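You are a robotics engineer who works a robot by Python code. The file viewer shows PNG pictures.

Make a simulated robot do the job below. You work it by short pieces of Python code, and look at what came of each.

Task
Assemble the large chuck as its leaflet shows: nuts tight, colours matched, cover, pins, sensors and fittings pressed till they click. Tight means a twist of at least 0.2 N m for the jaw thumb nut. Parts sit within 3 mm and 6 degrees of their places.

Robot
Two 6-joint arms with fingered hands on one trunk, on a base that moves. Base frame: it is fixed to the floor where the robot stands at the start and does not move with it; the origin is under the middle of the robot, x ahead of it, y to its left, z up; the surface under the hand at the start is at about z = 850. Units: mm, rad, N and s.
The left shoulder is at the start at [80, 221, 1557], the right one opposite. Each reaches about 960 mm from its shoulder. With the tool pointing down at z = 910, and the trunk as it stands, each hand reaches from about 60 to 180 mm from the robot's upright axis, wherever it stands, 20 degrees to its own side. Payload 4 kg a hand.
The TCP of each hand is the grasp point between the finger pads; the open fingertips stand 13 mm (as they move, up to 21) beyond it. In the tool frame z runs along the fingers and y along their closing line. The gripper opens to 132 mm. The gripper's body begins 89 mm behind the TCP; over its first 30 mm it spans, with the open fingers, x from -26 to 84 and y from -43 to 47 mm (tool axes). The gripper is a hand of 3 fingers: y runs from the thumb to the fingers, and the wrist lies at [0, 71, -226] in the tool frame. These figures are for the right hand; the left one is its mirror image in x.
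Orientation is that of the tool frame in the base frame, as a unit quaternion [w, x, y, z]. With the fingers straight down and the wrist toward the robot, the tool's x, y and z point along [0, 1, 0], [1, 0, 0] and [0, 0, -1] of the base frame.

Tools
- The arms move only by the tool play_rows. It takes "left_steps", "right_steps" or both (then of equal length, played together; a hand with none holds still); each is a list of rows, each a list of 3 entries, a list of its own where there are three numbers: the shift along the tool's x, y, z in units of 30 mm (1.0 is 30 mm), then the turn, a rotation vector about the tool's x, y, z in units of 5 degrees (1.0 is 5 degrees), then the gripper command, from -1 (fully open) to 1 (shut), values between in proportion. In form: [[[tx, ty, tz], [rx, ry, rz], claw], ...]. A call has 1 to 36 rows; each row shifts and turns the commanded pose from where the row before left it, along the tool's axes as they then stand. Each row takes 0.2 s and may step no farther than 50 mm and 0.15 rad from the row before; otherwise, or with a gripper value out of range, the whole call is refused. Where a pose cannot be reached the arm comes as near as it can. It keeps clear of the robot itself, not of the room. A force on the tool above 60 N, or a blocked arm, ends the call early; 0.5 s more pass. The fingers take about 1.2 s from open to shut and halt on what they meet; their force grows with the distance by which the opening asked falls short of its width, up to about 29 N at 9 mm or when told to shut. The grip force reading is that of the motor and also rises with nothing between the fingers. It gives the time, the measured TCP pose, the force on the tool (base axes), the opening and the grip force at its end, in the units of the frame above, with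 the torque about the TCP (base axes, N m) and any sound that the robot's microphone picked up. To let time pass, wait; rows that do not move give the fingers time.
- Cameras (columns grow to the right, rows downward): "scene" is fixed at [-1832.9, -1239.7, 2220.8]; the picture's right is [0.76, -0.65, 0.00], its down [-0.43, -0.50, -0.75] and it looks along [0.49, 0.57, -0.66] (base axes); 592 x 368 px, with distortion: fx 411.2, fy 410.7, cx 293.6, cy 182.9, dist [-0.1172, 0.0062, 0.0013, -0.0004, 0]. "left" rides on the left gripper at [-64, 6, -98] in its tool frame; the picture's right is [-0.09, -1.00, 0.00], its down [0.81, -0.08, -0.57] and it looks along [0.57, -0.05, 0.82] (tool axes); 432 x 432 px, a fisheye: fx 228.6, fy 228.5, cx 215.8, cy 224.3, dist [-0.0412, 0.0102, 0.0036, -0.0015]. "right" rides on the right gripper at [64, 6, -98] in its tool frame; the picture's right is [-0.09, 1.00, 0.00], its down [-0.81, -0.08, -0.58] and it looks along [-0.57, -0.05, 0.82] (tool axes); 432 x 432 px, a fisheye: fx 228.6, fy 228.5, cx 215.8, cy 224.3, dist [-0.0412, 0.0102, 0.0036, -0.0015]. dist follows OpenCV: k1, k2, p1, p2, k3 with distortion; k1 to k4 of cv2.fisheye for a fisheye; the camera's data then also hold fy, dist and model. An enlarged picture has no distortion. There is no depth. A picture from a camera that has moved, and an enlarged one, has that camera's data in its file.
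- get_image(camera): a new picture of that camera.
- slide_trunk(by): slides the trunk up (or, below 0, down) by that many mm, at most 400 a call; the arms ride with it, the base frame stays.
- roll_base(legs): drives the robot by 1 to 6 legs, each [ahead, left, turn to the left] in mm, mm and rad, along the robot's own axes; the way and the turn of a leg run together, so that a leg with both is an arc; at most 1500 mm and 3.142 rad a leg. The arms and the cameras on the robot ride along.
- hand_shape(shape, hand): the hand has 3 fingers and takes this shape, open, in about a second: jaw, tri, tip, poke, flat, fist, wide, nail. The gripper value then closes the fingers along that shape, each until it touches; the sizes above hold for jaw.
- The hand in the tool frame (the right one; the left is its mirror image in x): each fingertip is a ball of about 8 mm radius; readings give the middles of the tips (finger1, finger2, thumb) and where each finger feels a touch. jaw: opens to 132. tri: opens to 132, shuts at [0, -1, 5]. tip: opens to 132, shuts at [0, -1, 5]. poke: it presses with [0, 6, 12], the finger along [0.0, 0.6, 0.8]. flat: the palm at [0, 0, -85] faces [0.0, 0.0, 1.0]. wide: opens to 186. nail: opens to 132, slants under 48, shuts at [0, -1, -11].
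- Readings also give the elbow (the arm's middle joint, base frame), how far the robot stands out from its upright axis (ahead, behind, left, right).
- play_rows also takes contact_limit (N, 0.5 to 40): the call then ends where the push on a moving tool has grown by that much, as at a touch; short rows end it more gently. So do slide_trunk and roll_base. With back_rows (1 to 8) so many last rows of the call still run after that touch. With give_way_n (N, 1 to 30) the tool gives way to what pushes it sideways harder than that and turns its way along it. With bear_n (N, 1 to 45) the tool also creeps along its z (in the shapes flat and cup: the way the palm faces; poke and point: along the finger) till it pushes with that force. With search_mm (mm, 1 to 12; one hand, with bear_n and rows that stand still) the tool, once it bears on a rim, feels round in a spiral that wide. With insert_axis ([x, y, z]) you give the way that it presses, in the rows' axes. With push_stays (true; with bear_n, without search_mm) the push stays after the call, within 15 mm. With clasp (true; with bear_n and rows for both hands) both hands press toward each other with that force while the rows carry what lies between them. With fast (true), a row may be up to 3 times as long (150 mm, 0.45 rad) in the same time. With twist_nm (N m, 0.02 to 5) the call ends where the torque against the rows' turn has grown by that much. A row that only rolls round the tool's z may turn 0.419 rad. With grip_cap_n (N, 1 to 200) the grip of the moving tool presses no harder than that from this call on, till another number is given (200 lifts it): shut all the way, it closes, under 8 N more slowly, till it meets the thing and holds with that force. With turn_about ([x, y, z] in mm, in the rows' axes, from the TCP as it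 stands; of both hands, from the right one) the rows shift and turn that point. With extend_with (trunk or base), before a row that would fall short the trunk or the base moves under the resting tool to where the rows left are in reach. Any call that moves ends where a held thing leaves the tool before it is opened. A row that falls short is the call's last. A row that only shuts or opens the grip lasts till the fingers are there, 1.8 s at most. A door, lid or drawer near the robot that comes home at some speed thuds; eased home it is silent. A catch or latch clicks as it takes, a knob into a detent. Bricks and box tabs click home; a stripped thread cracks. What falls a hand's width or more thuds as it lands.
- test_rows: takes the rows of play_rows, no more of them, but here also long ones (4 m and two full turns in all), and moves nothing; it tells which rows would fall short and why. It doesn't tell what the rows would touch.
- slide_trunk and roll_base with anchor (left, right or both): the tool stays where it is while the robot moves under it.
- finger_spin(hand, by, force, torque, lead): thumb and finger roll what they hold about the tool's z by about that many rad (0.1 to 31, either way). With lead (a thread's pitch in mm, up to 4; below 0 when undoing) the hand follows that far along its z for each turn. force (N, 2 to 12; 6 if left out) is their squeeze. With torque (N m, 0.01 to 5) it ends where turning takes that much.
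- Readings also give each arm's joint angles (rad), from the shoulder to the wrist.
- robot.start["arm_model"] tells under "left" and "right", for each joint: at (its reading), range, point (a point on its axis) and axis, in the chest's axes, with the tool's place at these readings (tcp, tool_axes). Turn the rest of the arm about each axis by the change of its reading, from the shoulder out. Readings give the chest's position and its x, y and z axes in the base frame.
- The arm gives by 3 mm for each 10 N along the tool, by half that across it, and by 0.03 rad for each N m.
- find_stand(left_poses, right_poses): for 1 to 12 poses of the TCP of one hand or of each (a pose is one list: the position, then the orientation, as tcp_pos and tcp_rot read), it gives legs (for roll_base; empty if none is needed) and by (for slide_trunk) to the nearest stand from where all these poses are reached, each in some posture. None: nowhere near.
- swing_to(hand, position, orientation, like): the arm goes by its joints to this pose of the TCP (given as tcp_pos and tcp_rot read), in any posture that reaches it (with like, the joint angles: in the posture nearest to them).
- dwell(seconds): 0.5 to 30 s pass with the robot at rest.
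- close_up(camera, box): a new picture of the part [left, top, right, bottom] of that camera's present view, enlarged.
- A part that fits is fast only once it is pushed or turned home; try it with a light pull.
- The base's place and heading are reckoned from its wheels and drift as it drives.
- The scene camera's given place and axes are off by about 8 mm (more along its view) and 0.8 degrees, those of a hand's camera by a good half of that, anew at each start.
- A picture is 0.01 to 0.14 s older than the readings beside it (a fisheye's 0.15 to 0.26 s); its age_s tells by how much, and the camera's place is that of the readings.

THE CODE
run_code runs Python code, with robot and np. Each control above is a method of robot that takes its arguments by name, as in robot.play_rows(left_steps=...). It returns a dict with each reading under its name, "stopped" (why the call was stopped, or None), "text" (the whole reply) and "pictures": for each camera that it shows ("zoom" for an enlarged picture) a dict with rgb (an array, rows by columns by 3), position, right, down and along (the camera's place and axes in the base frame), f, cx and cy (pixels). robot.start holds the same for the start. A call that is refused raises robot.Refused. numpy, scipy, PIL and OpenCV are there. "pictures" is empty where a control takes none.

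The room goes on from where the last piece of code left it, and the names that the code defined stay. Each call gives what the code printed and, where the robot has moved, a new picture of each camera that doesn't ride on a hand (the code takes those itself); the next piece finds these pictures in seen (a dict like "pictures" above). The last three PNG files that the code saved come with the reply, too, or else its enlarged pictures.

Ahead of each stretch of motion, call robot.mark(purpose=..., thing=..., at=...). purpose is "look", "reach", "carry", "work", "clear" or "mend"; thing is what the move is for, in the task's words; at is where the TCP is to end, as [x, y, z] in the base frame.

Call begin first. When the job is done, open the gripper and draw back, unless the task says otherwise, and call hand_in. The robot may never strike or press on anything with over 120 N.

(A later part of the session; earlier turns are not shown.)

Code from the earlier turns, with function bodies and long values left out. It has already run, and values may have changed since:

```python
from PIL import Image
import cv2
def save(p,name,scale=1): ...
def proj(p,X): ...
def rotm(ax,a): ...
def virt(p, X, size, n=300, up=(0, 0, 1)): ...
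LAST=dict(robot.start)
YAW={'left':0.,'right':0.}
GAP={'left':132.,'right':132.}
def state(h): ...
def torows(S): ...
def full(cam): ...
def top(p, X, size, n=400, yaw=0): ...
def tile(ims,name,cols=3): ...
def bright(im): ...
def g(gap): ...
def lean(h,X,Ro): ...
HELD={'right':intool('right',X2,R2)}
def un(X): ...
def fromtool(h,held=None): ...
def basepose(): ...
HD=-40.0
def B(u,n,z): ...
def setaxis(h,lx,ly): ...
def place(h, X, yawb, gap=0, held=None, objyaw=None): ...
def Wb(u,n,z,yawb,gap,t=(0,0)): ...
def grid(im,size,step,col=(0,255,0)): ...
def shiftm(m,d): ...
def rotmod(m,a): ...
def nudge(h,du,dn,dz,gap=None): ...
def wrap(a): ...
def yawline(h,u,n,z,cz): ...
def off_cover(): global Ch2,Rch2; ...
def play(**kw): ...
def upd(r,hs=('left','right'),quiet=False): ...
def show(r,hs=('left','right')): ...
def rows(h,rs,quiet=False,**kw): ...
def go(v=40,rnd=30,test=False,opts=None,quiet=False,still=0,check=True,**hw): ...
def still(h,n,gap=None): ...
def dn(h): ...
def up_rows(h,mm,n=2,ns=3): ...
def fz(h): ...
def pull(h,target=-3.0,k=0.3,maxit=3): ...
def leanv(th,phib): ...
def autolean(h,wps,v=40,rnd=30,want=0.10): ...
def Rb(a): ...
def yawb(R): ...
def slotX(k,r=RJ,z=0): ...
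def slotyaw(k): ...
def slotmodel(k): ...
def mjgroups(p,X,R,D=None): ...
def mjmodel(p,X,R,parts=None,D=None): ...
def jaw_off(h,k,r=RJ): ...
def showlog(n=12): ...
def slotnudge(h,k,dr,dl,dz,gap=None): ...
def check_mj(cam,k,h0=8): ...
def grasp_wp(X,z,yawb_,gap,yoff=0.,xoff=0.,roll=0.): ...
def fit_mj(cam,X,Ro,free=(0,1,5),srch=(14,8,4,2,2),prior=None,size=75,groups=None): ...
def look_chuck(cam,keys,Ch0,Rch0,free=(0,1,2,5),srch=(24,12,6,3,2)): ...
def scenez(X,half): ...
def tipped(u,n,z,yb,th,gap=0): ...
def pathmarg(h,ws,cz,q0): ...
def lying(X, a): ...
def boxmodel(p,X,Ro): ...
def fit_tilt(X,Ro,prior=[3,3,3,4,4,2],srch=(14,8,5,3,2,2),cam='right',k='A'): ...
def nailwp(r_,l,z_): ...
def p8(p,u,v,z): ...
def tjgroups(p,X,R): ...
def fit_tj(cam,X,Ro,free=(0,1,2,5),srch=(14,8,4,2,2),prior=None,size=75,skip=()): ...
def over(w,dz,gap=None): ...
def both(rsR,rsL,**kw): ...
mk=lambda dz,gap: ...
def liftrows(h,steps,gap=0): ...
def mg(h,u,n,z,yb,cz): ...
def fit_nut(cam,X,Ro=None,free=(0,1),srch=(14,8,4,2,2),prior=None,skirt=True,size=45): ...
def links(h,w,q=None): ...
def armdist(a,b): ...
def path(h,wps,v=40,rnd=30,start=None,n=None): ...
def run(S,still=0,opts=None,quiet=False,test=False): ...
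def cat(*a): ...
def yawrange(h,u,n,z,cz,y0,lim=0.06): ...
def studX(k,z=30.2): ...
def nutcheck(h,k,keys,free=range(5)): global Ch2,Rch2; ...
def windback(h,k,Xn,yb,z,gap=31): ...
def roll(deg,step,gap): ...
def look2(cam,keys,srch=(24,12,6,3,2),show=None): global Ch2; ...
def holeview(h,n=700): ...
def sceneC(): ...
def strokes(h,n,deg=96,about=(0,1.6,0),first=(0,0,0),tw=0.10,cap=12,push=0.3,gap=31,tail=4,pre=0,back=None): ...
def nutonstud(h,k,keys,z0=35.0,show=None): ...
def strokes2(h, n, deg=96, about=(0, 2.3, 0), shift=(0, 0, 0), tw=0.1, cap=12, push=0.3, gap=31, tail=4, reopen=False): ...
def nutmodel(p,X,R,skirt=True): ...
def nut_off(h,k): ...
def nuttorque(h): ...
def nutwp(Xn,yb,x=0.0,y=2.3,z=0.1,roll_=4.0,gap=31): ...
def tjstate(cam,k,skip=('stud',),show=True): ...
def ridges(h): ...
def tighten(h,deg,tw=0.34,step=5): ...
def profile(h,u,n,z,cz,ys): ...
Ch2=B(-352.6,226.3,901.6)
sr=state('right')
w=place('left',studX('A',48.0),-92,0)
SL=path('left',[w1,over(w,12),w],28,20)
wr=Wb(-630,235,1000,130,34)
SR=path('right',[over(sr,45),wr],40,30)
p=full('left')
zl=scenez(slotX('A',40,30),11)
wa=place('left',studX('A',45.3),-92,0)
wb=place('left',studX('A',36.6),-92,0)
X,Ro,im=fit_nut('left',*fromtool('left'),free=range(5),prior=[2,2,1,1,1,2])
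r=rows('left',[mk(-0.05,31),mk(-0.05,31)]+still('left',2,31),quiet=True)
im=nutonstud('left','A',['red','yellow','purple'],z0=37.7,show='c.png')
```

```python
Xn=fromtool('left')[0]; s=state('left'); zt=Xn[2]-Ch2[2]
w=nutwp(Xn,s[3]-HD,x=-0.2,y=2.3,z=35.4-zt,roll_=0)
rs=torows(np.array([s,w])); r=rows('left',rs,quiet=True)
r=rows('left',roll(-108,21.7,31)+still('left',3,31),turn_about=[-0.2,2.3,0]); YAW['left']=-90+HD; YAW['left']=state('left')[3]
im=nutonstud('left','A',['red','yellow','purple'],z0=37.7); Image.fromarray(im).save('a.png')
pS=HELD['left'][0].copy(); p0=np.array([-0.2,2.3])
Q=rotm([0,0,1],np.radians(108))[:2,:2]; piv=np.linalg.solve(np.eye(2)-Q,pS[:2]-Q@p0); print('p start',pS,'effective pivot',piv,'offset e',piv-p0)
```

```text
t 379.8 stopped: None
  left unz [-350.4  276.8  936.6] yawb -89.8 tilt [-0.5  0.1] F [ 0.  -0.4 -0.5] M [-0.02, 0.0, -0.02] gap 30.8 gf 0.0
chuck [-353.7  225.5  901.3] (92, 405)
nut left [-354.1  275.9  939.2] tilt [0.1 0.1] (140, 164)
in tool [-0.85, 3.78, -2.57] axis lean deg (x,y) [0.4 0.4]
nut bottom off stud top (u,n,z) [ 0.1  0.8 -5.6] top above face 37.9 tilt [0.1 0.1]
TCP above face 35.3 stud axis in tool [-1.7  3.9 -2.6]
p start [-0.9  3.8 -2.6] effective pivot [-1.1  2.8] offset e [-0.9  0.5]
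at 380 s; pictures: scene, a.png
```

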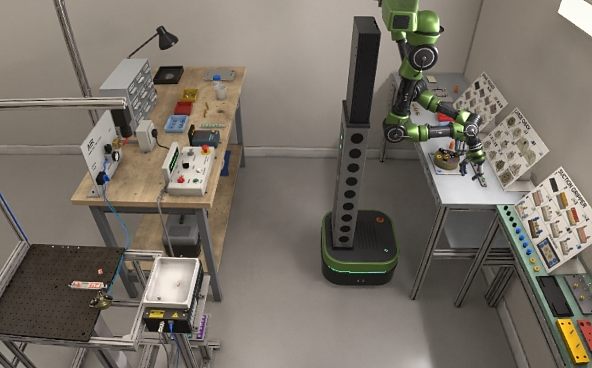

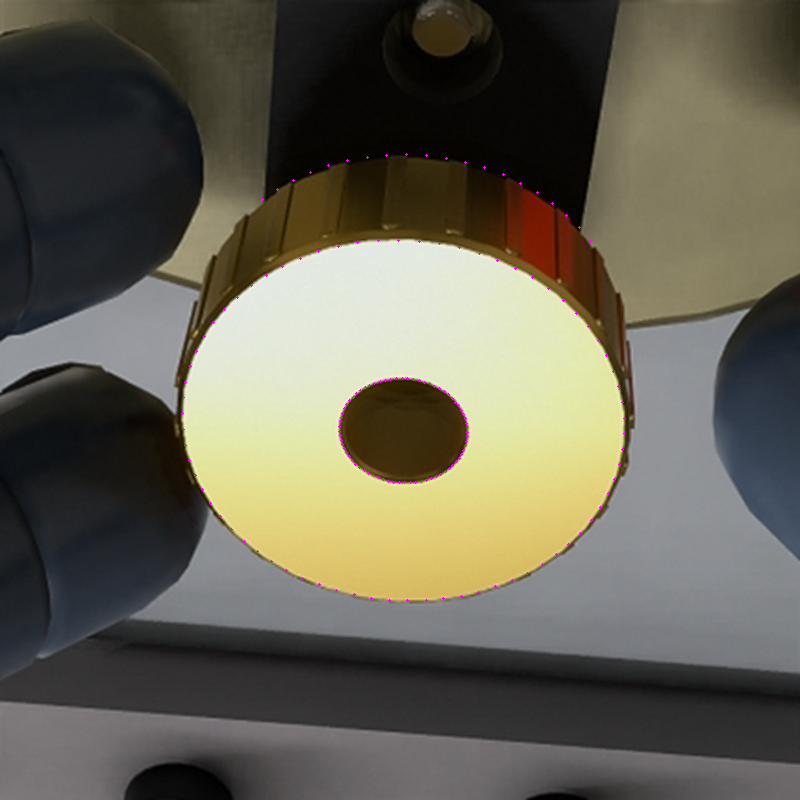

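```python
TURN={'A':106}
def strokes(h,n,deg,about,first=(0,0,0),tw=None,cap=11,push=0.3,gap=31,tail=1,open_first=True):
    # first: shift in the tool's axes, made while the fingers are open
    rs=[]
    for i in range(n):
        v=(np.array(first,float) if i==0 else np.zeros(3))
        if i or open_first:
            v=v+[0,0,-push]; rs+=[[(v*0.1/30).tolist(),[0,0,0],g(gap)],[(v*0.9/30).tolist(),[0,0,0],g(gap)]]+roll(-deg,24,gap)
        elif np.any(v): rs+=[[(v/30).tolist(),[0,0,0],g(gap)]]
        rs+=[mk(push/3,0)]*3+roll(deg,16,0)+[mk(0,0)]
    rs+=[mk(0,0)]*(tail-1); y0=YAW[h]+(deg/2 if open_first else -deg/2); t0=LAST['time_s']
    r=play(**{h+'_steps':rs},grip_cap_n=cap,turn_about=list(about),**({'twist_nm':tw} if tw else {})); GAP[h]=0
    YAW[h]=y0; upd(r,(h,)); print(len(rs),'rows, took %.1f s'%(LAST['time_s']-t0),r.get('heard')); return r
AB=(0.15,1.85,0)
r=strokes('left',2,108,AB,first=(-0.35,1.4,0),open_first=False,tail=4); TURN['A']+=216
im=nutonstud('left','A',['red','yellow','purple'],z0=37.1); Image.fromarray(im).save('a.png')
```

```text
t 389.3 stopped: None
  left unz [-355.3  277.7  937.2] yawb -197.8 tilt [-0.3  0.2] F [ 0.3  0.3 -0.1] M [0.0, 0.0, 0.0] gap 18.7 gf 10.5
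     tips [[-12.1, 16.0, 5.6], [12.7, 17.0, 5.8], [0.3, -17.4, 2.7]] touch [[-7.5, 12.3, 5.0], [8.1, 12.2, 4.6], [-1.3, -11.0, 2.8]]
33 rows, took 9.5 s None
chuck [-353.2  225.4  901.9] (69, 405)
nut left [-353.7  275.2  938.9] tilt [0.  0.1] (123, 164)
in tool [-0.69, 2.83, -1.74] axis lean deg (x,y) [ 0.2 -0.2]
nut bottom off stud top (u,n,z) [ 0.   0.2 -6.4] top above face 37.1 tilt [0.  0.1]
TCP above face 35.3 stud axis in tool [-0.6  3.1 -1.7]
at 389 s; pictures: scene, a.png
```

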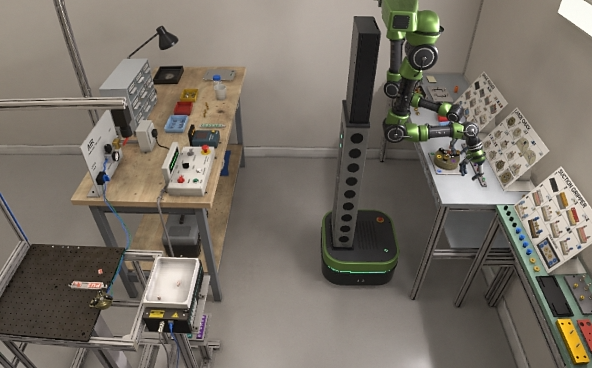

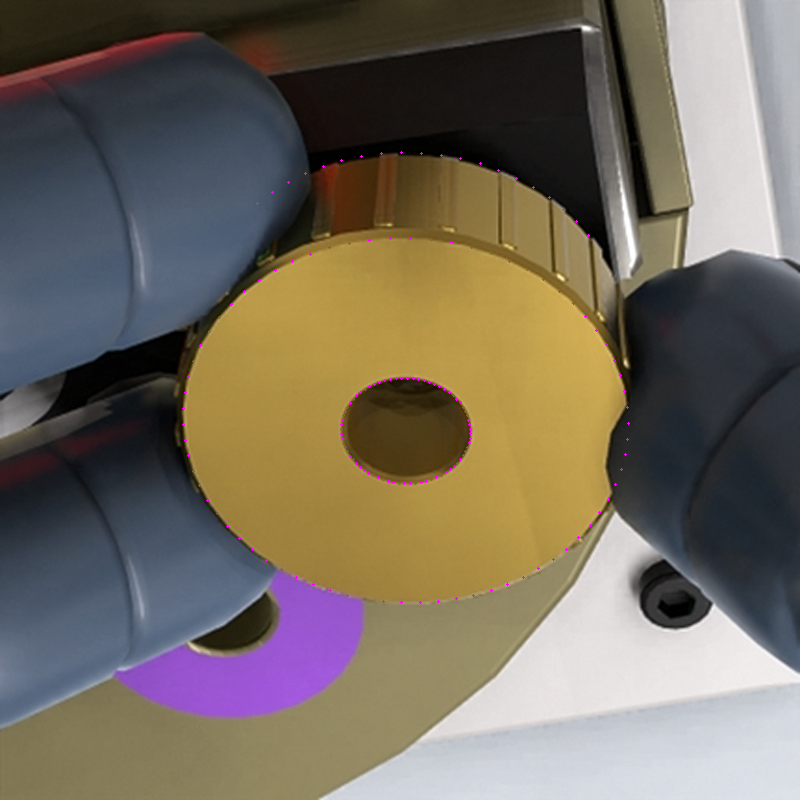

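```python
def rundown(h,k,calls,deg,AB,keys,tw=None):
    for i in range(calls):
        r=strokes(h,2,deg,AB,tw=tw); TURN[k]+=2*deg
        F=np.array(LAST[h+'_wrist_force']); Mz=LAST[h+'_ft_torque'][2]; tp=LAST[h+'_fingertips']
        if r['stopped'] or np.linalg.norm(F)>3.5 or abs(Mz)>0.09 or abs(tp[0][1]-tp[1][1])>3.5: print('pause'); break
    print('turned',TURN[k]); return r
r=rundown('left','A',4,108,AB,None)
im=nutonstud('left','A',['red','yellow','purple'],z0=38-TURN['A']/360); Image.fromarray(im).save('a.png')
```

```text
t 400.1 stopped: None
  left unz [-354.6  277.4  938.2] yawb -197.8 tilt [-0.2 -0.2] F [1.3 0.8 0.1] M [0.05, 0.05, 0.04] gap 16.8 gf 10.3
     tips [[-11.8, 14.9, 5.2], [12.7, 17.0, 5.8], [0.2, -17.3, 3.8]] touch [[-7.7, 10.0, 4.8], [8.8, 11.6, 5.4], [0.7, -10.9, 4.0]]
36 rows, took 10.8 s None
t 410.9 stopped: None
  left unz [-354.4  278.7  936.5] yawb -198.0 tilt [-0.4  0.3] F [ 1.2 -0.7  0. ] M [0.03, 0.02, 0.05] gap 17.3 gf 7.7
     tips [[-11.7, 16.3, 4.8], [12.7, 17.0, 5.8], [0.2, -17.3, 3.8]] touch [[-7.8, 11.4, 4.8], [9.1, 10.6, 4.6], [-0.4, -11.0, 3.9]]
36 rows, took 10.8 s None
t 421.9 stopped: None
  left unz [-353.7  277.2  937.5] yawb -198.0 tilt [-0.3  0.3] F [ 1.4 -0.7 -0.3] M [0.09, 0.04, 0.04] gap 17.3 gf 11.0
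     tips [[-12.3, 15.4, 4.7], [11.6, 15.5, 5.8], [0.2, -17.3, 3.8]] touch [[-8.5, 10.2, 5.1], [8.8, 11.1, 5.6], [-0.4, -12.7, 4.9]]
36 rows, took 11.0 s None
t 432.8 stopped: None
  left unz [-355.5  277.8  937.9] yawb -198.0 tilt [-0.3  0.2] F [ 1.1 -3.   0.2] M [0.04, 0.04, 0.03] gap 17.8 gf 10.4
     tips [[-12.2, 14.0, 5.2], [12.0, 14.6, 4.6], [-0.1, -18.7, 3.9]] touch [[-8.8, 10.1, 5.7], [8.8, 10.1, 5.0], [-0.2, -12.4, 3.3]]
36 rows, took 10.9 s None
turned 1186
chuck [-352.7  226.1  902.2] (39, 405)
nut left [-355.7  276.9  937.4] tilt [-3.3  0.8] (105, 164)
in tool [0.42, 0.84, 0.52] axis lean deg (x,y) [ 3.2 -1.9]
nut bottom off stud top (u,n,z) [-1.7  1.  -8.3] top above face 35.2 tilt [-3.3  0.8]
TCP above face 35.7 stud axis in tool [-1.5  2.7  0.5]
at 433 s; pictures: scene, a.png
```

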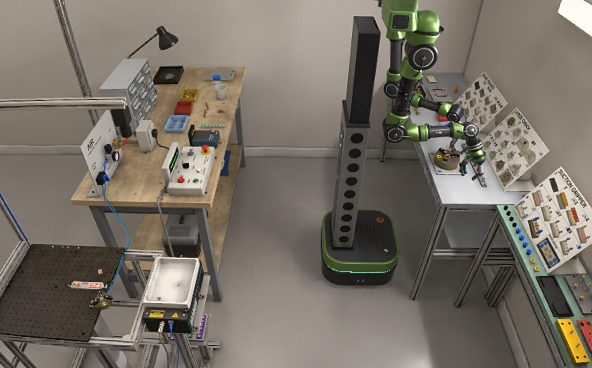

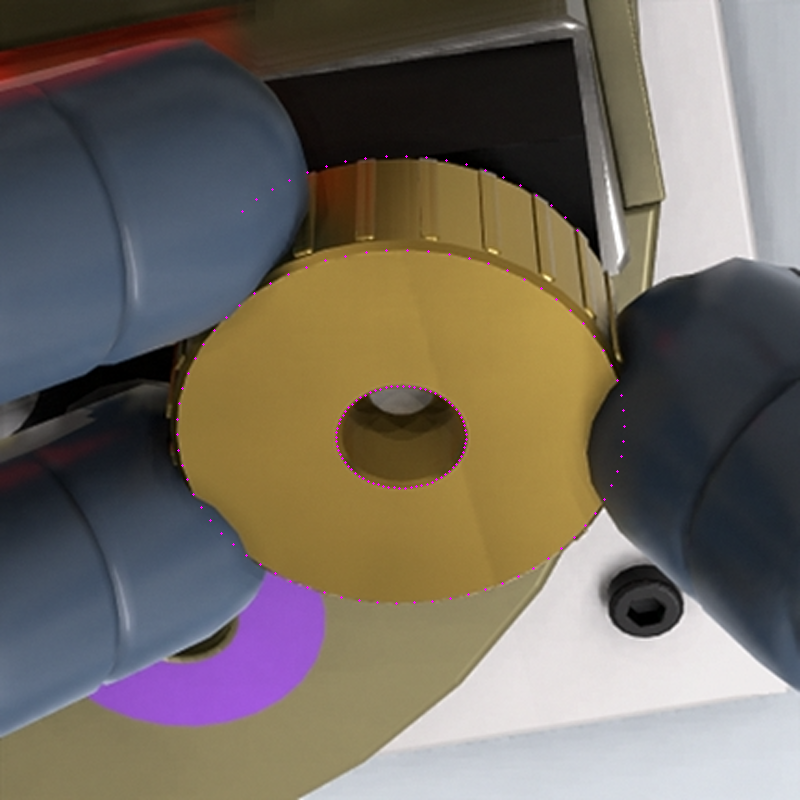

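```python
r=strokes('left',2,108,AB,first=(-1.4,0.1,0.3),tw=0.10); TURN['A']+=216
im=nutonstud('left','A',['red','yellow','purple'],z0=34); Image.fromarray(im).save('a.png')
```

```text
t 443.7 stopped: None
  left unz [-353.9  278.2  936.6] yawb -198.0 tilt [-0.4  0.2] F [ 0.8  0.3 -0.5] M [0.01, 0.0, 0.04] gap 20.1 gf 8.2
     tips [[-12.0, 16.0, 4.6], [11.9, 16.8, 5.2], [-0.1, -18.5, 3.1]] touch [[-7.7, 10.9, 5.0], [8.8, 11.7, 4.8], [-0.1, -11.4, 3.4]]
36 rows, took 10.9 s None
chuck [-353.   226.3  901.5] (73, 405)
nut left [-353.5  275.7  935.8] tilt [ 0.1 -0.3] (104, 164)
in tool [0.44, 2.48, 0.76] axis lean deg (x,y) [0.3 0.1]
nut bottom off stud top (u,n,z) [-0.  -0.1 -9.1] top above face 34.4 tilt [ 0.1 -0.3]
TCP above face 35.1 stud axis in tool [0.4 2.4 0.8]
at 444 s; pictures: scene, a.png
```

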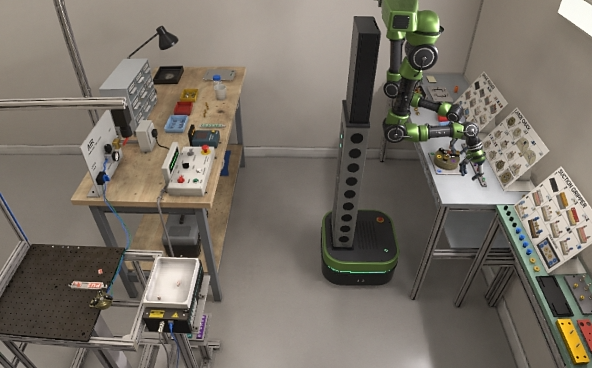

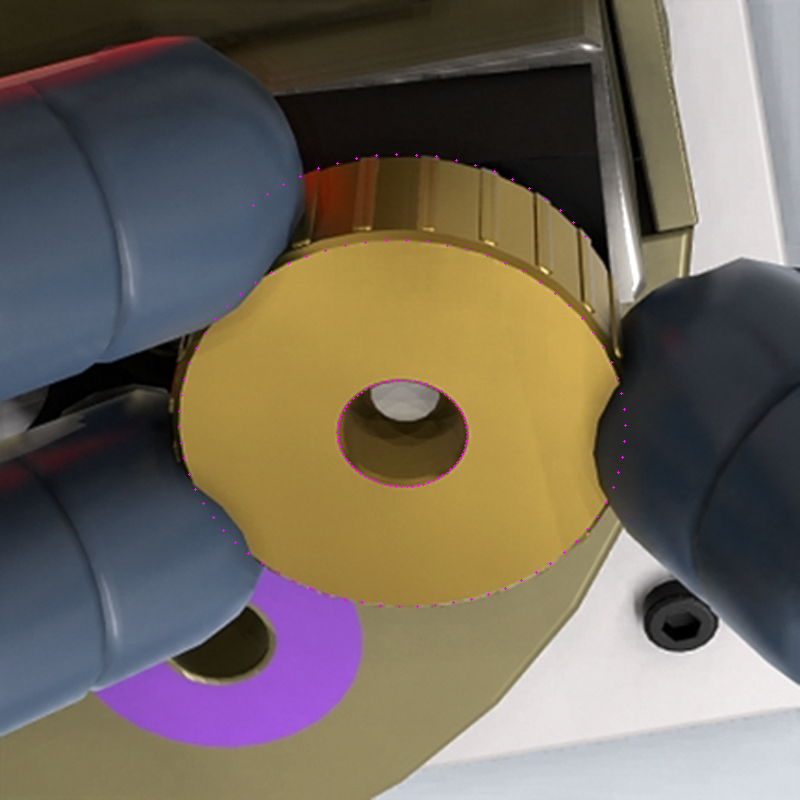

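```python
r=strokes('left',2,108,AB,first=(0.3,0,0),tw=0.10)
print(r['stopped']); save(full('left'),'b.png',2)
```

```text
t 454.3 stopped: stopped in row 33 (left hand): the torque grew by the amount asked; the commanded pose is now the measured one
  left unz [-354.1  278.4  937.5] yawb -155.6 tilt [ 0.1 -0. ] F [-0.7  0.4  0.3] M [0.01, 0.01, 0.01] gap 17.9 gf 11.0
     tips [[-11.2, 18.7, 6.5], [12.4, 12.2, 4.3], [-0.1, -18.5, 3.1]] touch [[-8.7, 13.5, 6.0], [5.4, 9.7, 4.1], [-1.0, -11.3, 3.4]]
36 rows, took 10.6 s None
stopped in row 33 (left hand): the torque grew by the amount asked; the commanded pose is now the measured one
at 454 s; pictures: scene, b.png
```

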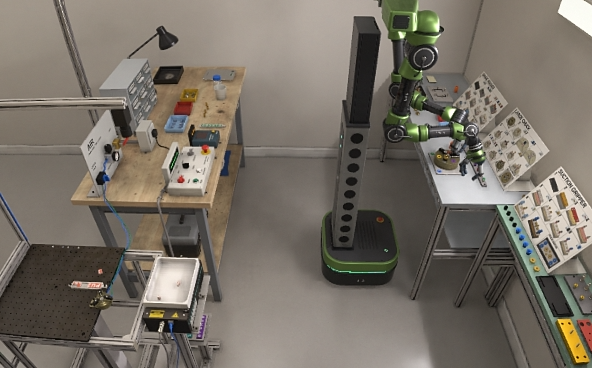

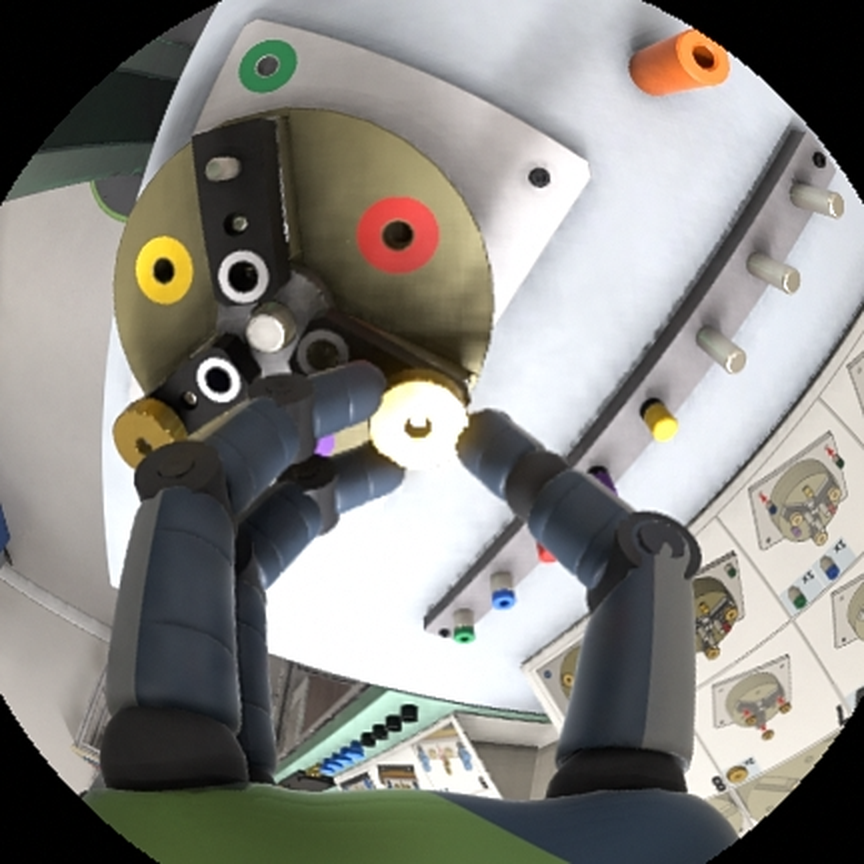

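```python
r=rows('left',[mk(-0.05,31),mk(-0.05,31)]+still('left',2,31),quiet=True)
im=nutonstud('left','A',['red','yellow','green'],z0=33.5); Xn=fromtool('left')[0]; ridges('left')
w=nutwp(Xn,-156,x=0.2,y=2.6,z=0.3)
r=run(dict(left=np.array([state('left'),w])),still=2,quiet=True)
X,Ro,im0=fit_nut('left',Xn,np.eye(3),free=range(5),prior=[2,2,2,2,2,2],srch=(20,12,6,3,2)); HELD['left']=lean('left',X,Ro)
tile([im,im0],'a.png',2)
```

```text
chuck [-353.8  225.1  901.6] (82, 405)
nut left [-354.4  275.   935.7] tilt [-0.1 -0. ] (125, 164)
in tool [-0.62, 3.31, 1.26] axis lean deg (x,y) [0. 0.]
nut bottom off stud top (u,n,z) [-0.1  0.3 -9.3] top above face 34.2 tilt [-0.1 -0. ]
TCP above face 35.4 stud axis in tool [-0.8  3.6  1.3]
  ridge phase 3.1 (of 15), strength 0.36
nut left [-352.8  275.2  937.2] tilt [-0.1  0.1] (117, 164)
in tool [-0.3, 2.54, 0.39] axis lean deg (x,y) [0.2 4. ]
at 457 s; pictures: scene, a.png
```

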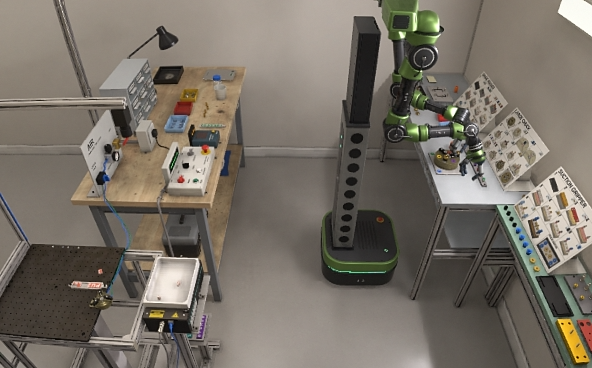

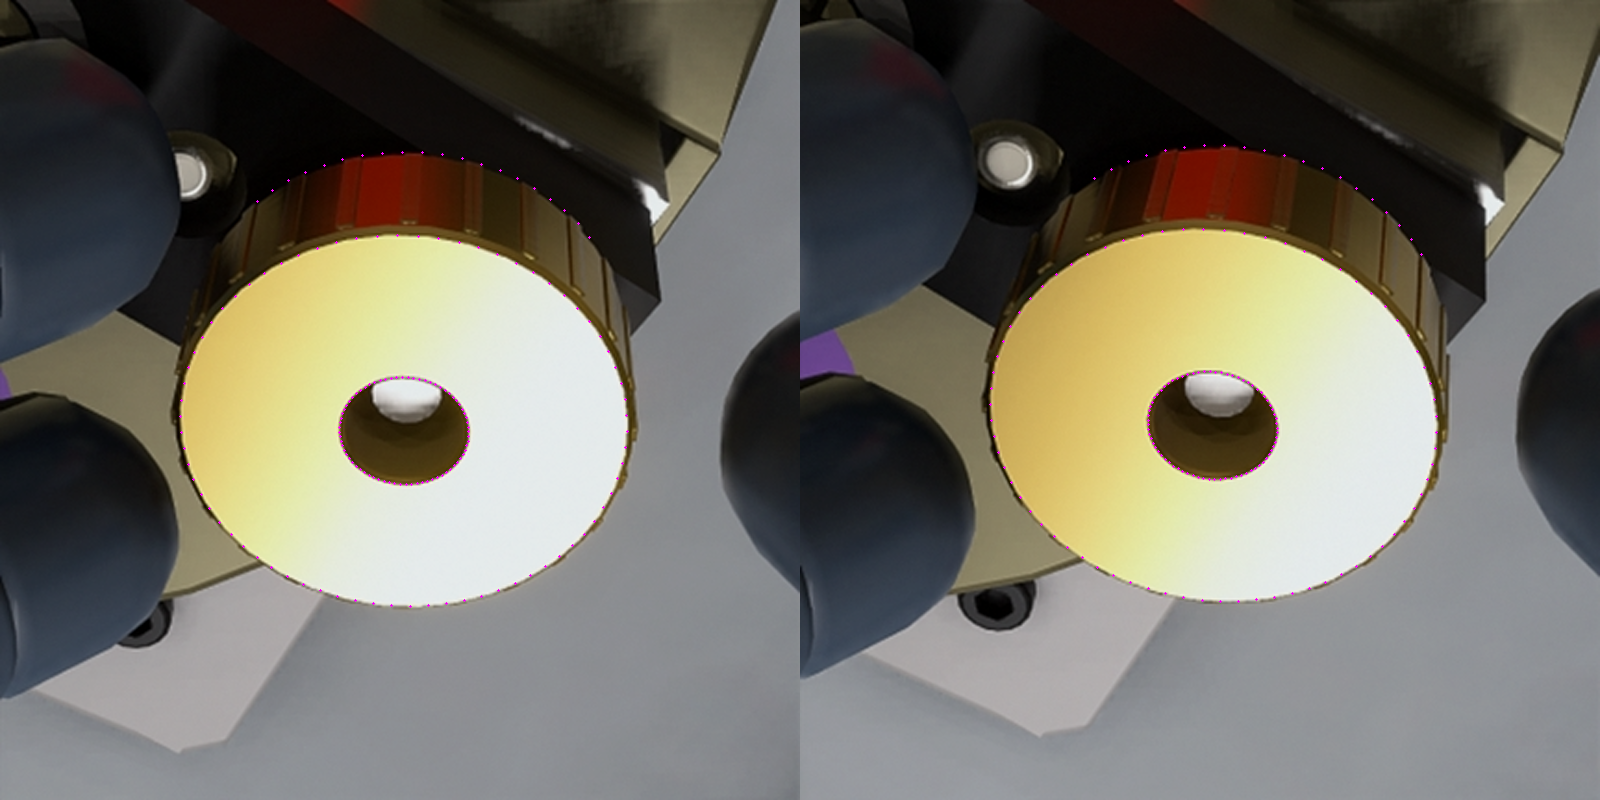

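```python
r=rows('left',[[[-0.3/30,0,0.0],[0,0,0],g(31)],mk(0.02,0),mk(0.02,0),mk(0.02,0),mk(0.02,0),mk(0,0),mk(0,0)],grip_cap_n=30)
X,Ro,im0=fit_nut('left',X,np.eye(3),free=range(5),prior=[2,2,2,2,2,2],srch=(20,12,6,3,2)); HELD['left']=lean('left',X,Ro); t0=nuttorque('left'); ridges('left')
ok=all(t and t[2]<7 for t in LAST['left_touch']) and abs(t0)<0.07
if ok: im=tighten('left',22,tw=0.30); tile([im0,im],'a.png',2)
else: Image.fromarray(im0).save('a.png')
```

```text
t 458.9 stopped: None
  left unz [-352.4  277.2  936.3] yawb -156.1 tilt [0.9 3.8] F [ 0.2 -0.3 -0.1] M [0.02, 0.03, -0.03] gap 18.7 gf 28.4
     tips [[-11.3, 13.6, 5.9], [11.9, 16.2, 5.0], [-0.1, -15.2, 2.2]] touch [[-6.5, 11.1, 4.3], [9.2, 12.1, 5.8], [0.4, -11.1, 3.5]]
nut left [-354.6  275.   936.2] tilt [-1.3 -0.5] (101, 164)
in tool [1.11, 2.92, 0.32] axis lean deg (x,y) [1.1 4.9]
  torque on nut -0.029 F tool [-0.3  0.2  0.1]
  ridge phase 4.2 (of 15), strength 0.37
t 461.2 stopped: stopped in row 6 (left hand): the torque grew by the amount asked; the commanded pose is now the measured one
  left unz [-352.5  278.2  936.2] yawb -177.2 tilt [1.1 3.8] F [ 1.2  0.4 -0.7] M [0.03, 0.0, 0.26] gap 18.7 gf 28.9
     tips [[-11.3, 13.6, 5.9], [11.9, 16.2, 5.0], [-0.1, -15.2, 2.2]] touch [[-7.8, 12.2, 3.8], [7.6, 11.6, 3.6], [1.6, -10.2, 3.3]]
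turned 21.1 None
nut left [-353.7  275.3  936.1] tilt [ 0.3 -0.8] (94, 164)
in tool [1.12, 2.93, 0.34] axis lean deg (x,y) [1.1 4.5]
  torque on nut 0.263 F tool [-1.2 -0.5  0.6]
  ridge phase 5.9 (of 15), strength 0.32
at 461 s; pictures: scene, a.png
```

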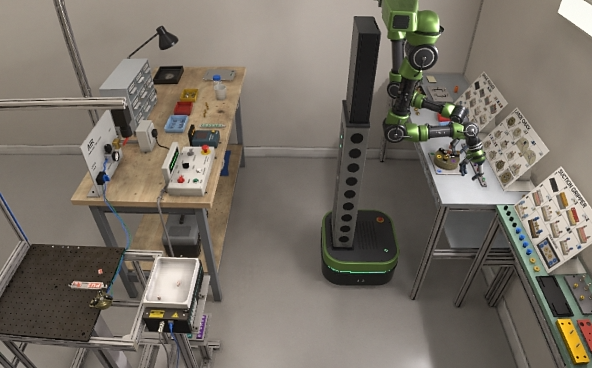

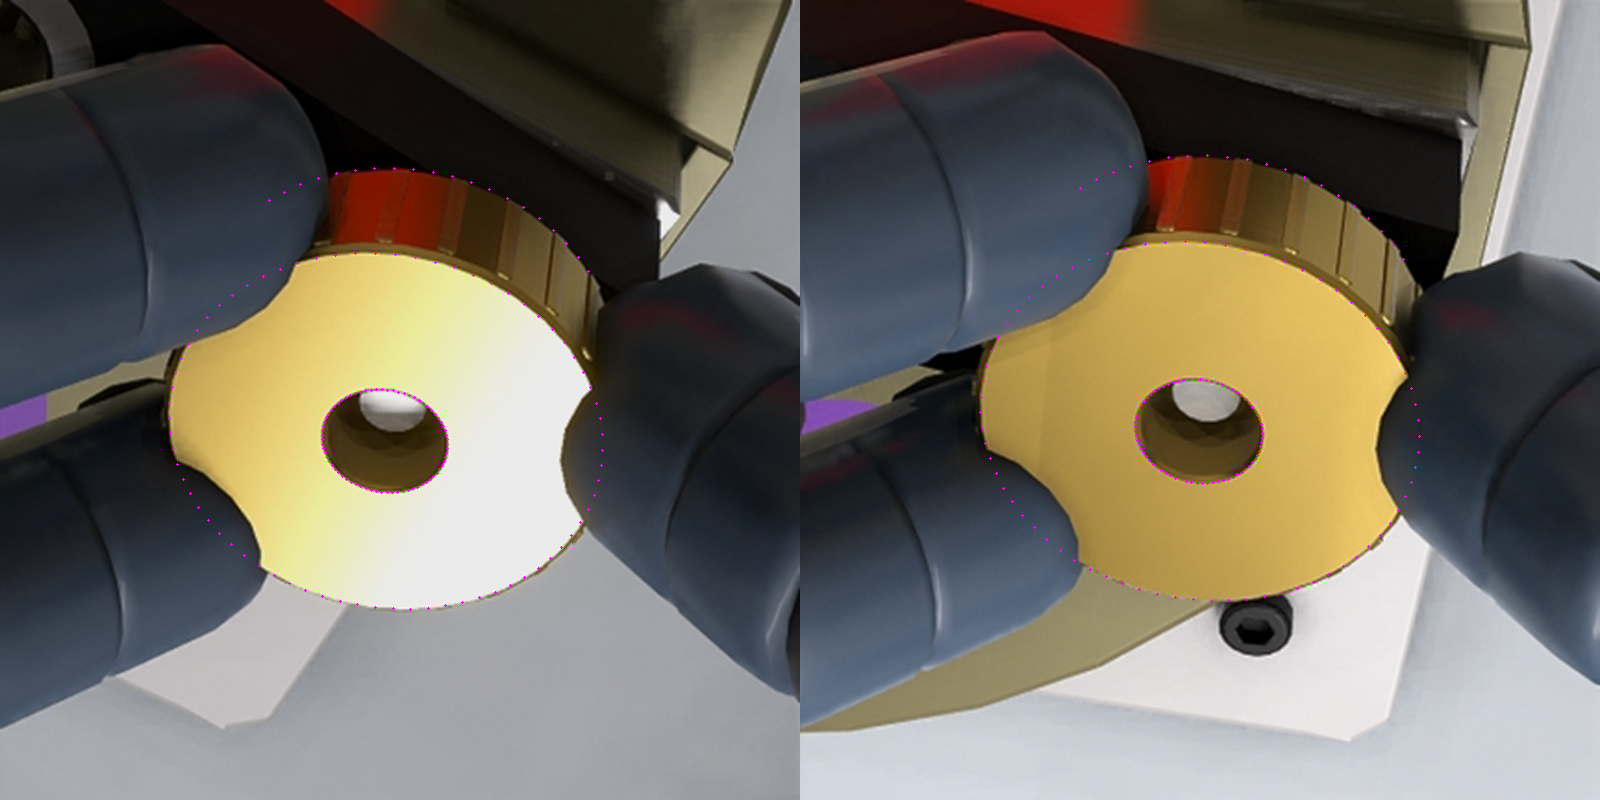

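```python
im=tighten('left',5,tw=0.12); Image.fromarray(im).save('a.png')
```

```text
t 462.0 stopped: None
  left unz [-353.2  278.8  936.7] yawb -182.0 tilt [1.1 3.9] F [ 0.3  0.2 -0.1] M [0.04, 0.02, 0.3] gap 18.7 gf 28.7
     tips [[-11.3, 13.6, 5.9], [11.9, 16.2, 5.0], [-0.1, -15.2, 2.2]] touch [[-7.6, 11.5, 4.3], [7.9, 12.8, 4.5], [0.6, -11.7, 3.4]]
turned 4.8 None
nut left [-354.1  275.8  936.8] tilt [ 0.1 -0.9] (95, 164)
in tool [1.04, 2.96, 0.12] axis lean deg (x,y) [1.7 4.6]
  torque on nut 0.301 F tool [-0.3 -0.2  0. ]
  ridge phase 1.8 (of 15), strength 0.30
at 462 s; pictures: scene, a.png
```

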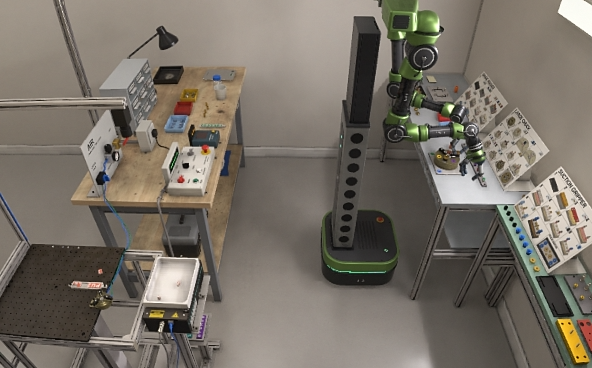

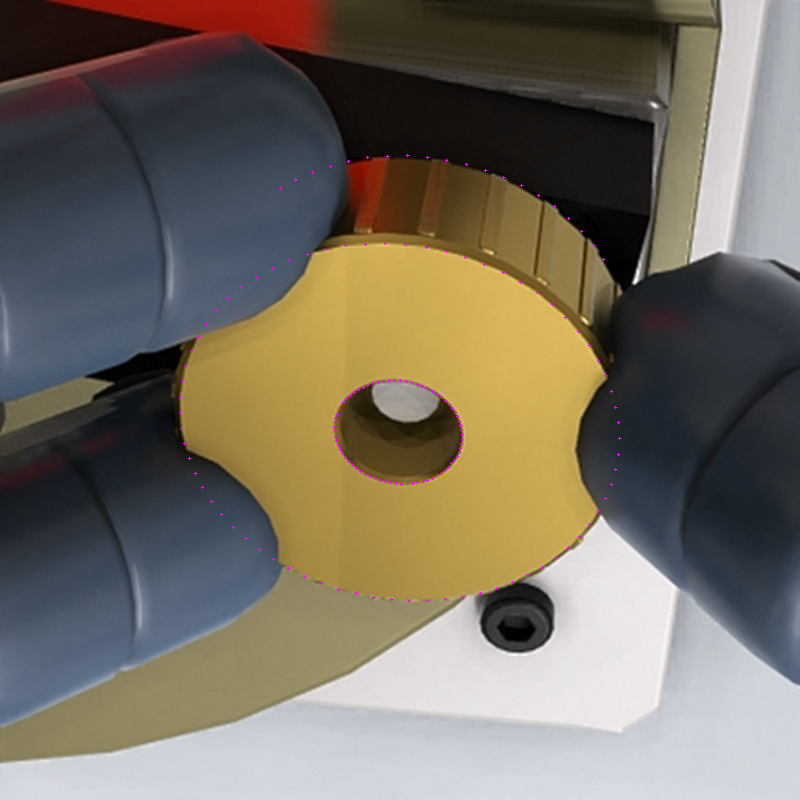

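```python
XD=np.array([604.8,355.1,863.]); print(un(XD))
zl=scenez(XD,16); save(zl,'a.png',2); print(proj(zl,XD)*2)
zl2=scenez(B(450,250,880),34); save(zl2,'b.png',2)
ub=un(np.r_[basepose()[:2],0]); print(ub)
uD=un(XD)
for du in (380,440,500,560):
  for dnb in (0,-75):
    print(du,dnb,[(yb,mg('left',uD[0]-du,uD[1]-dnb,865,yb,1580)) for yb in (-150,-120,-90,-60)],[mg('left',uD[0]-du,uD[1]-dnb,1000,yb,1580) for yb in (-150,-120,-90,-60)])
```

```text
[660.8 235.  863. ]
[[598.3 382. ]]
[-341.7 -186.6    0. ]
380 0 [(-150, 0.52), (-120, 0.23), (-90, 0.83), (-60, 0.59)] [0.32, 0.11, 0.73, 0.52]
380 -75 [(-150, 0.43), (-120, 0.51), (-90, -9), (-60, -9)] [0.2, 0.25, 0.83, 0.55]
440 0 [(-150, 0.36), (-120, 0.35), (-90, 1.03), (-60, 0.77)] [0.21, 0.21, 0.73, 0.43]
440 -75 [(-150, 0.2), (-120, 0.56), (-90, 0.68), (-60, -9)] [0.08, 0.34, 0.73, 0.44]
500 0 [(-150, 0.18), (-120, 0.51), (-90, 0.98), (-60, 0.66)] [0.08, 0.33, 0.65, 0.33]
500 -75 [(-150, 0.0), (-120, 0.67), (-90, 0.88), (-60, 0.63)] [-0.04, 0.45, 0.64, 0.34]
560 0 [(-150, -0.04), (-120, 0.68), (-90, 0.88), (-60, 0.56)] [-0.07, 0.47, 0.56, 0.24]
560 -75 [(-150, -0.07), (-120, 0.8), (-90, 0.88), (-60, 0.6)] [-0.09, 0.56, 0.55, 0.24]
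at 462 s; pictures: a.png, b.png
```

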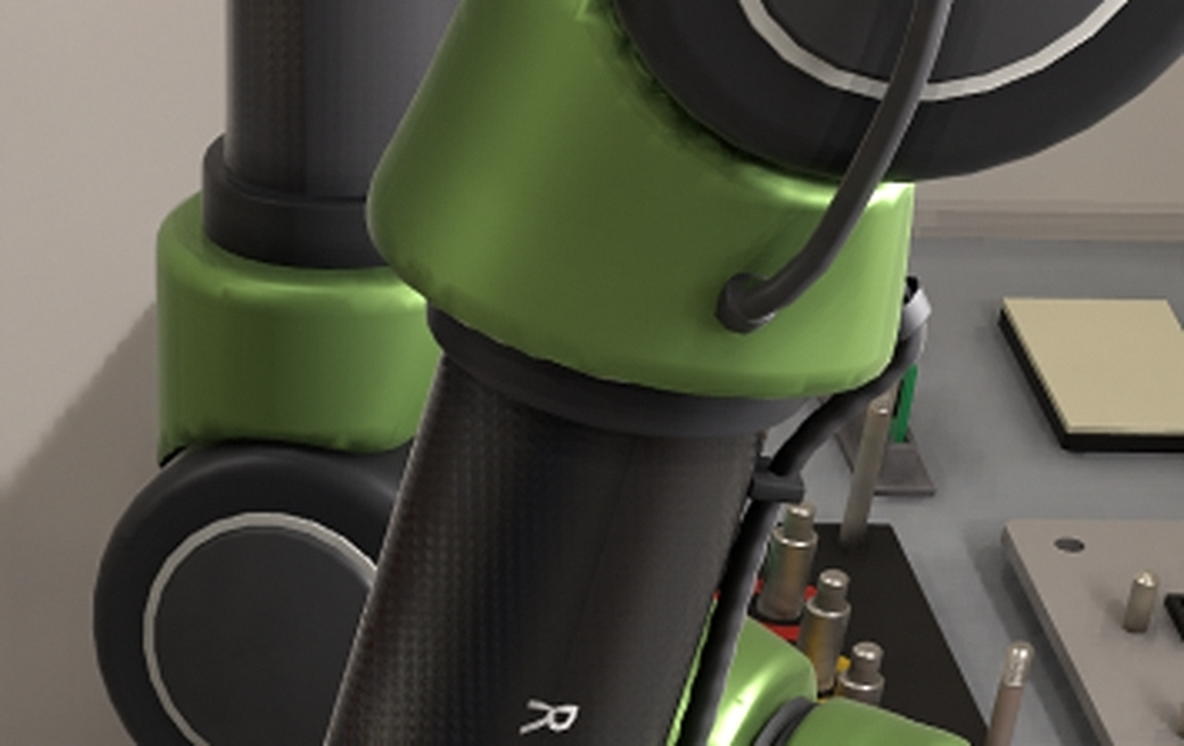

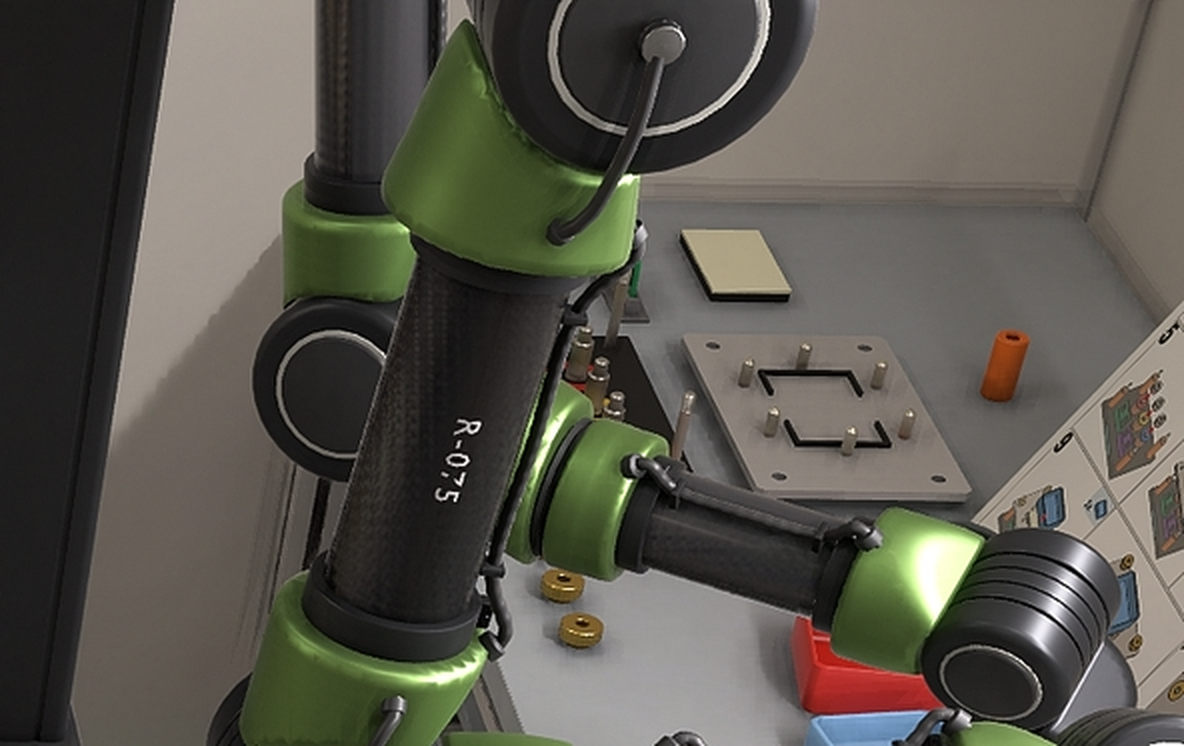

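```python
found=[]
def scan(nm,o,d=0):
    if isinstance(o,dict) and 'rgb' in o and 'position' in o:
        try:
            uv=proj(o,XD)[0]; h_,w_=o['rgb'].shape[:2]; dist=np.linalg.norm(XD-o['position'])
            if 0<uv[0]<w_ and 0<uv[1]<h_ and (XD-o['position'])@o['along']>0: found.append((o['f']/dist,nm,o))
        except Exception as e: pass
    elif d<3 and isinstance(o,dict):
        for k,v in list(o.items())[:60]: scan(nm+'.'+str(k),v,d+1)
    elif d<3 and isinstance(o,(list,tuple)) and len(o)<60:
        for k,v in enumerate(o): scan(nm+'.%d'%k,v,d+1)
for nm,o in list(globals().items()):
    if nm not in('found',): scan(nm,o)
scan('start',robot.start['pictures'])
found.sort(key=lambda a:-a[0]); print([(round(a,2),b) for a,b,c in found[:20]])
ims=[cv2.putText(bright(virt(o,XD,220,500)).copy(),nm,(5,20),0,0.6,(255,0,0),2) for a,nm,o in found[:6]]
tile(ims,'a.png',3)
```

```text
[(np.float64(6.1), 'OBS.8.p'), (np.float64(6.1), 'Z0.nutD.0'), (np.float64(3.72), 'zn'), (np.float64(3.13), 'OBS.18.p'), (np.float64(3.13), "M1.('nutD', 'left').0"), (np.float64(1.39), 'zl'), (np.float64(0.87), 'pl'), (np.float64(0.87), 'st.pictures.left'), (np.float64(0.87), 'LAST.pictures.left'), (np.float64(0.87), 'start.left'), (np.float64(0.86), 'p1'), (np.float64(0.66), 'zl2'), (np.float64(0.6), 'z3'), (np.float64(0.6), 'raw3'), (np.float64(0.21), 'pR'), (np.float64(0.18), 'pR_wait'), (np.float64(0.13), 'seen.scene'), (np.float64(0.13), 'ps'), (np.float64(0.13), 'st.pictures.scene'), (np.float64(0.13), 'LAST.pictures.scene')]
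at 462 s; pictures: a.png
```

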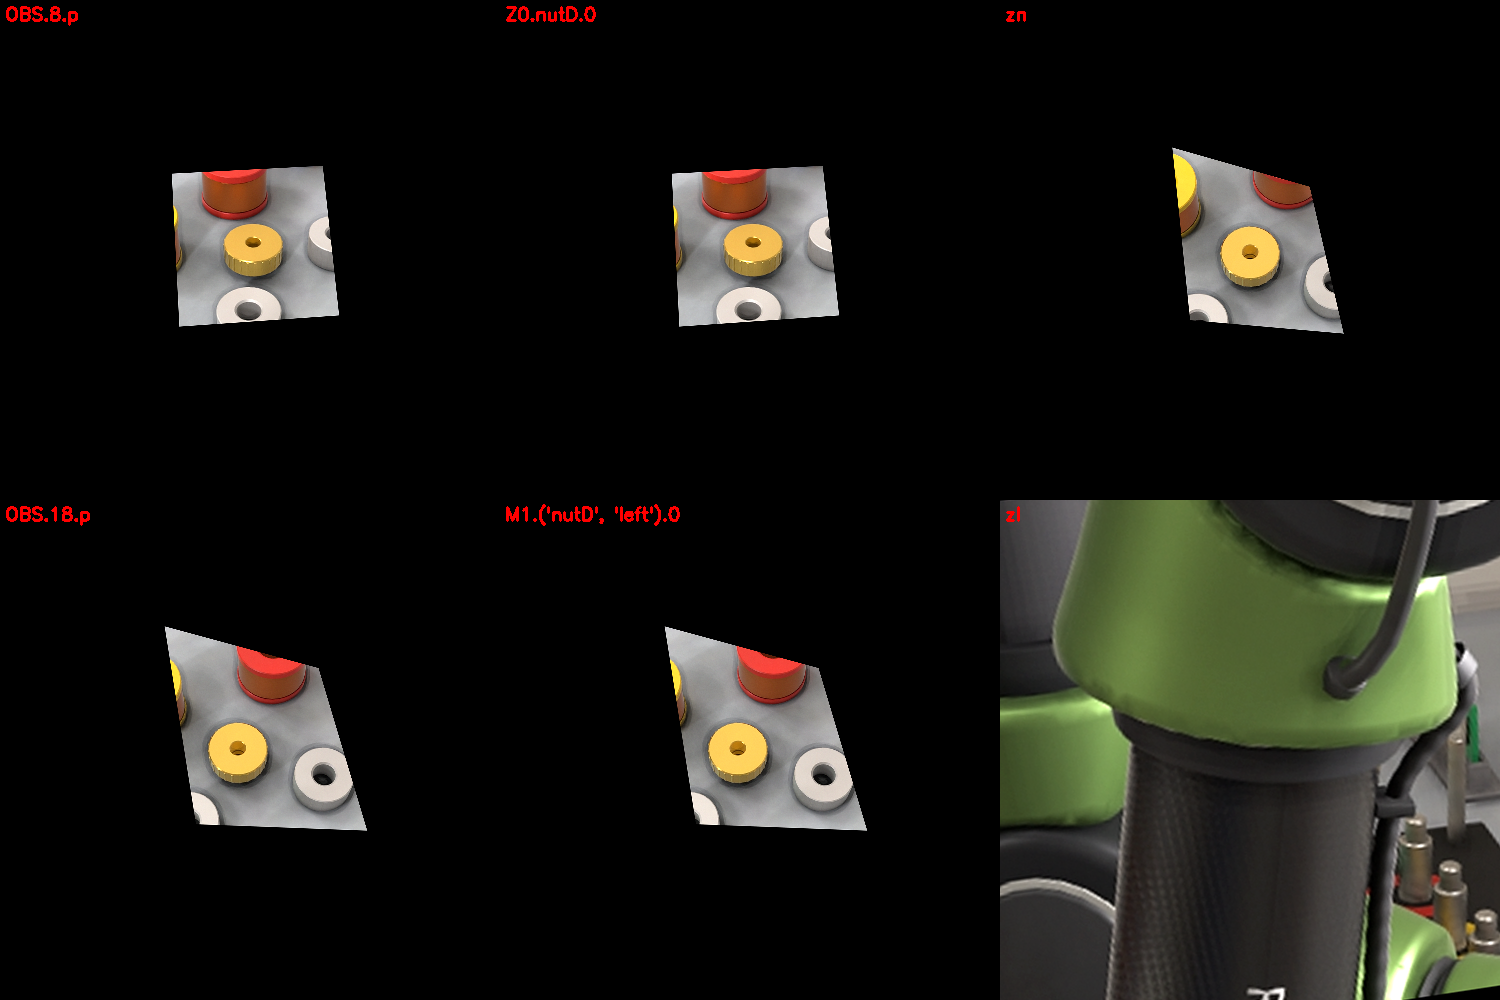

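```python
ims=[]
for nm in ('pl','p1','z3'):
    o=globals()[nm]; print(nm,un(o['position']))
    ims.append(grid(bright(top(o,np.r_[XD[:2],850]-B(40,0,0),360,760,yaw=HD)).copy(),360,40))
tile(ims[:2],'a.png',2); tile([bright(virt(globals()[nm],XD,300,760)) for nm in ('pl','z3')],'b.png',2)
```

```text
pl [ 510.1  361.6 1039.3]
p1 [ 505.3  363.3 1038.3]
z3 [-2127.8  -607.2  2220.8]
at 462 s; pictures: a.png, b.png
```

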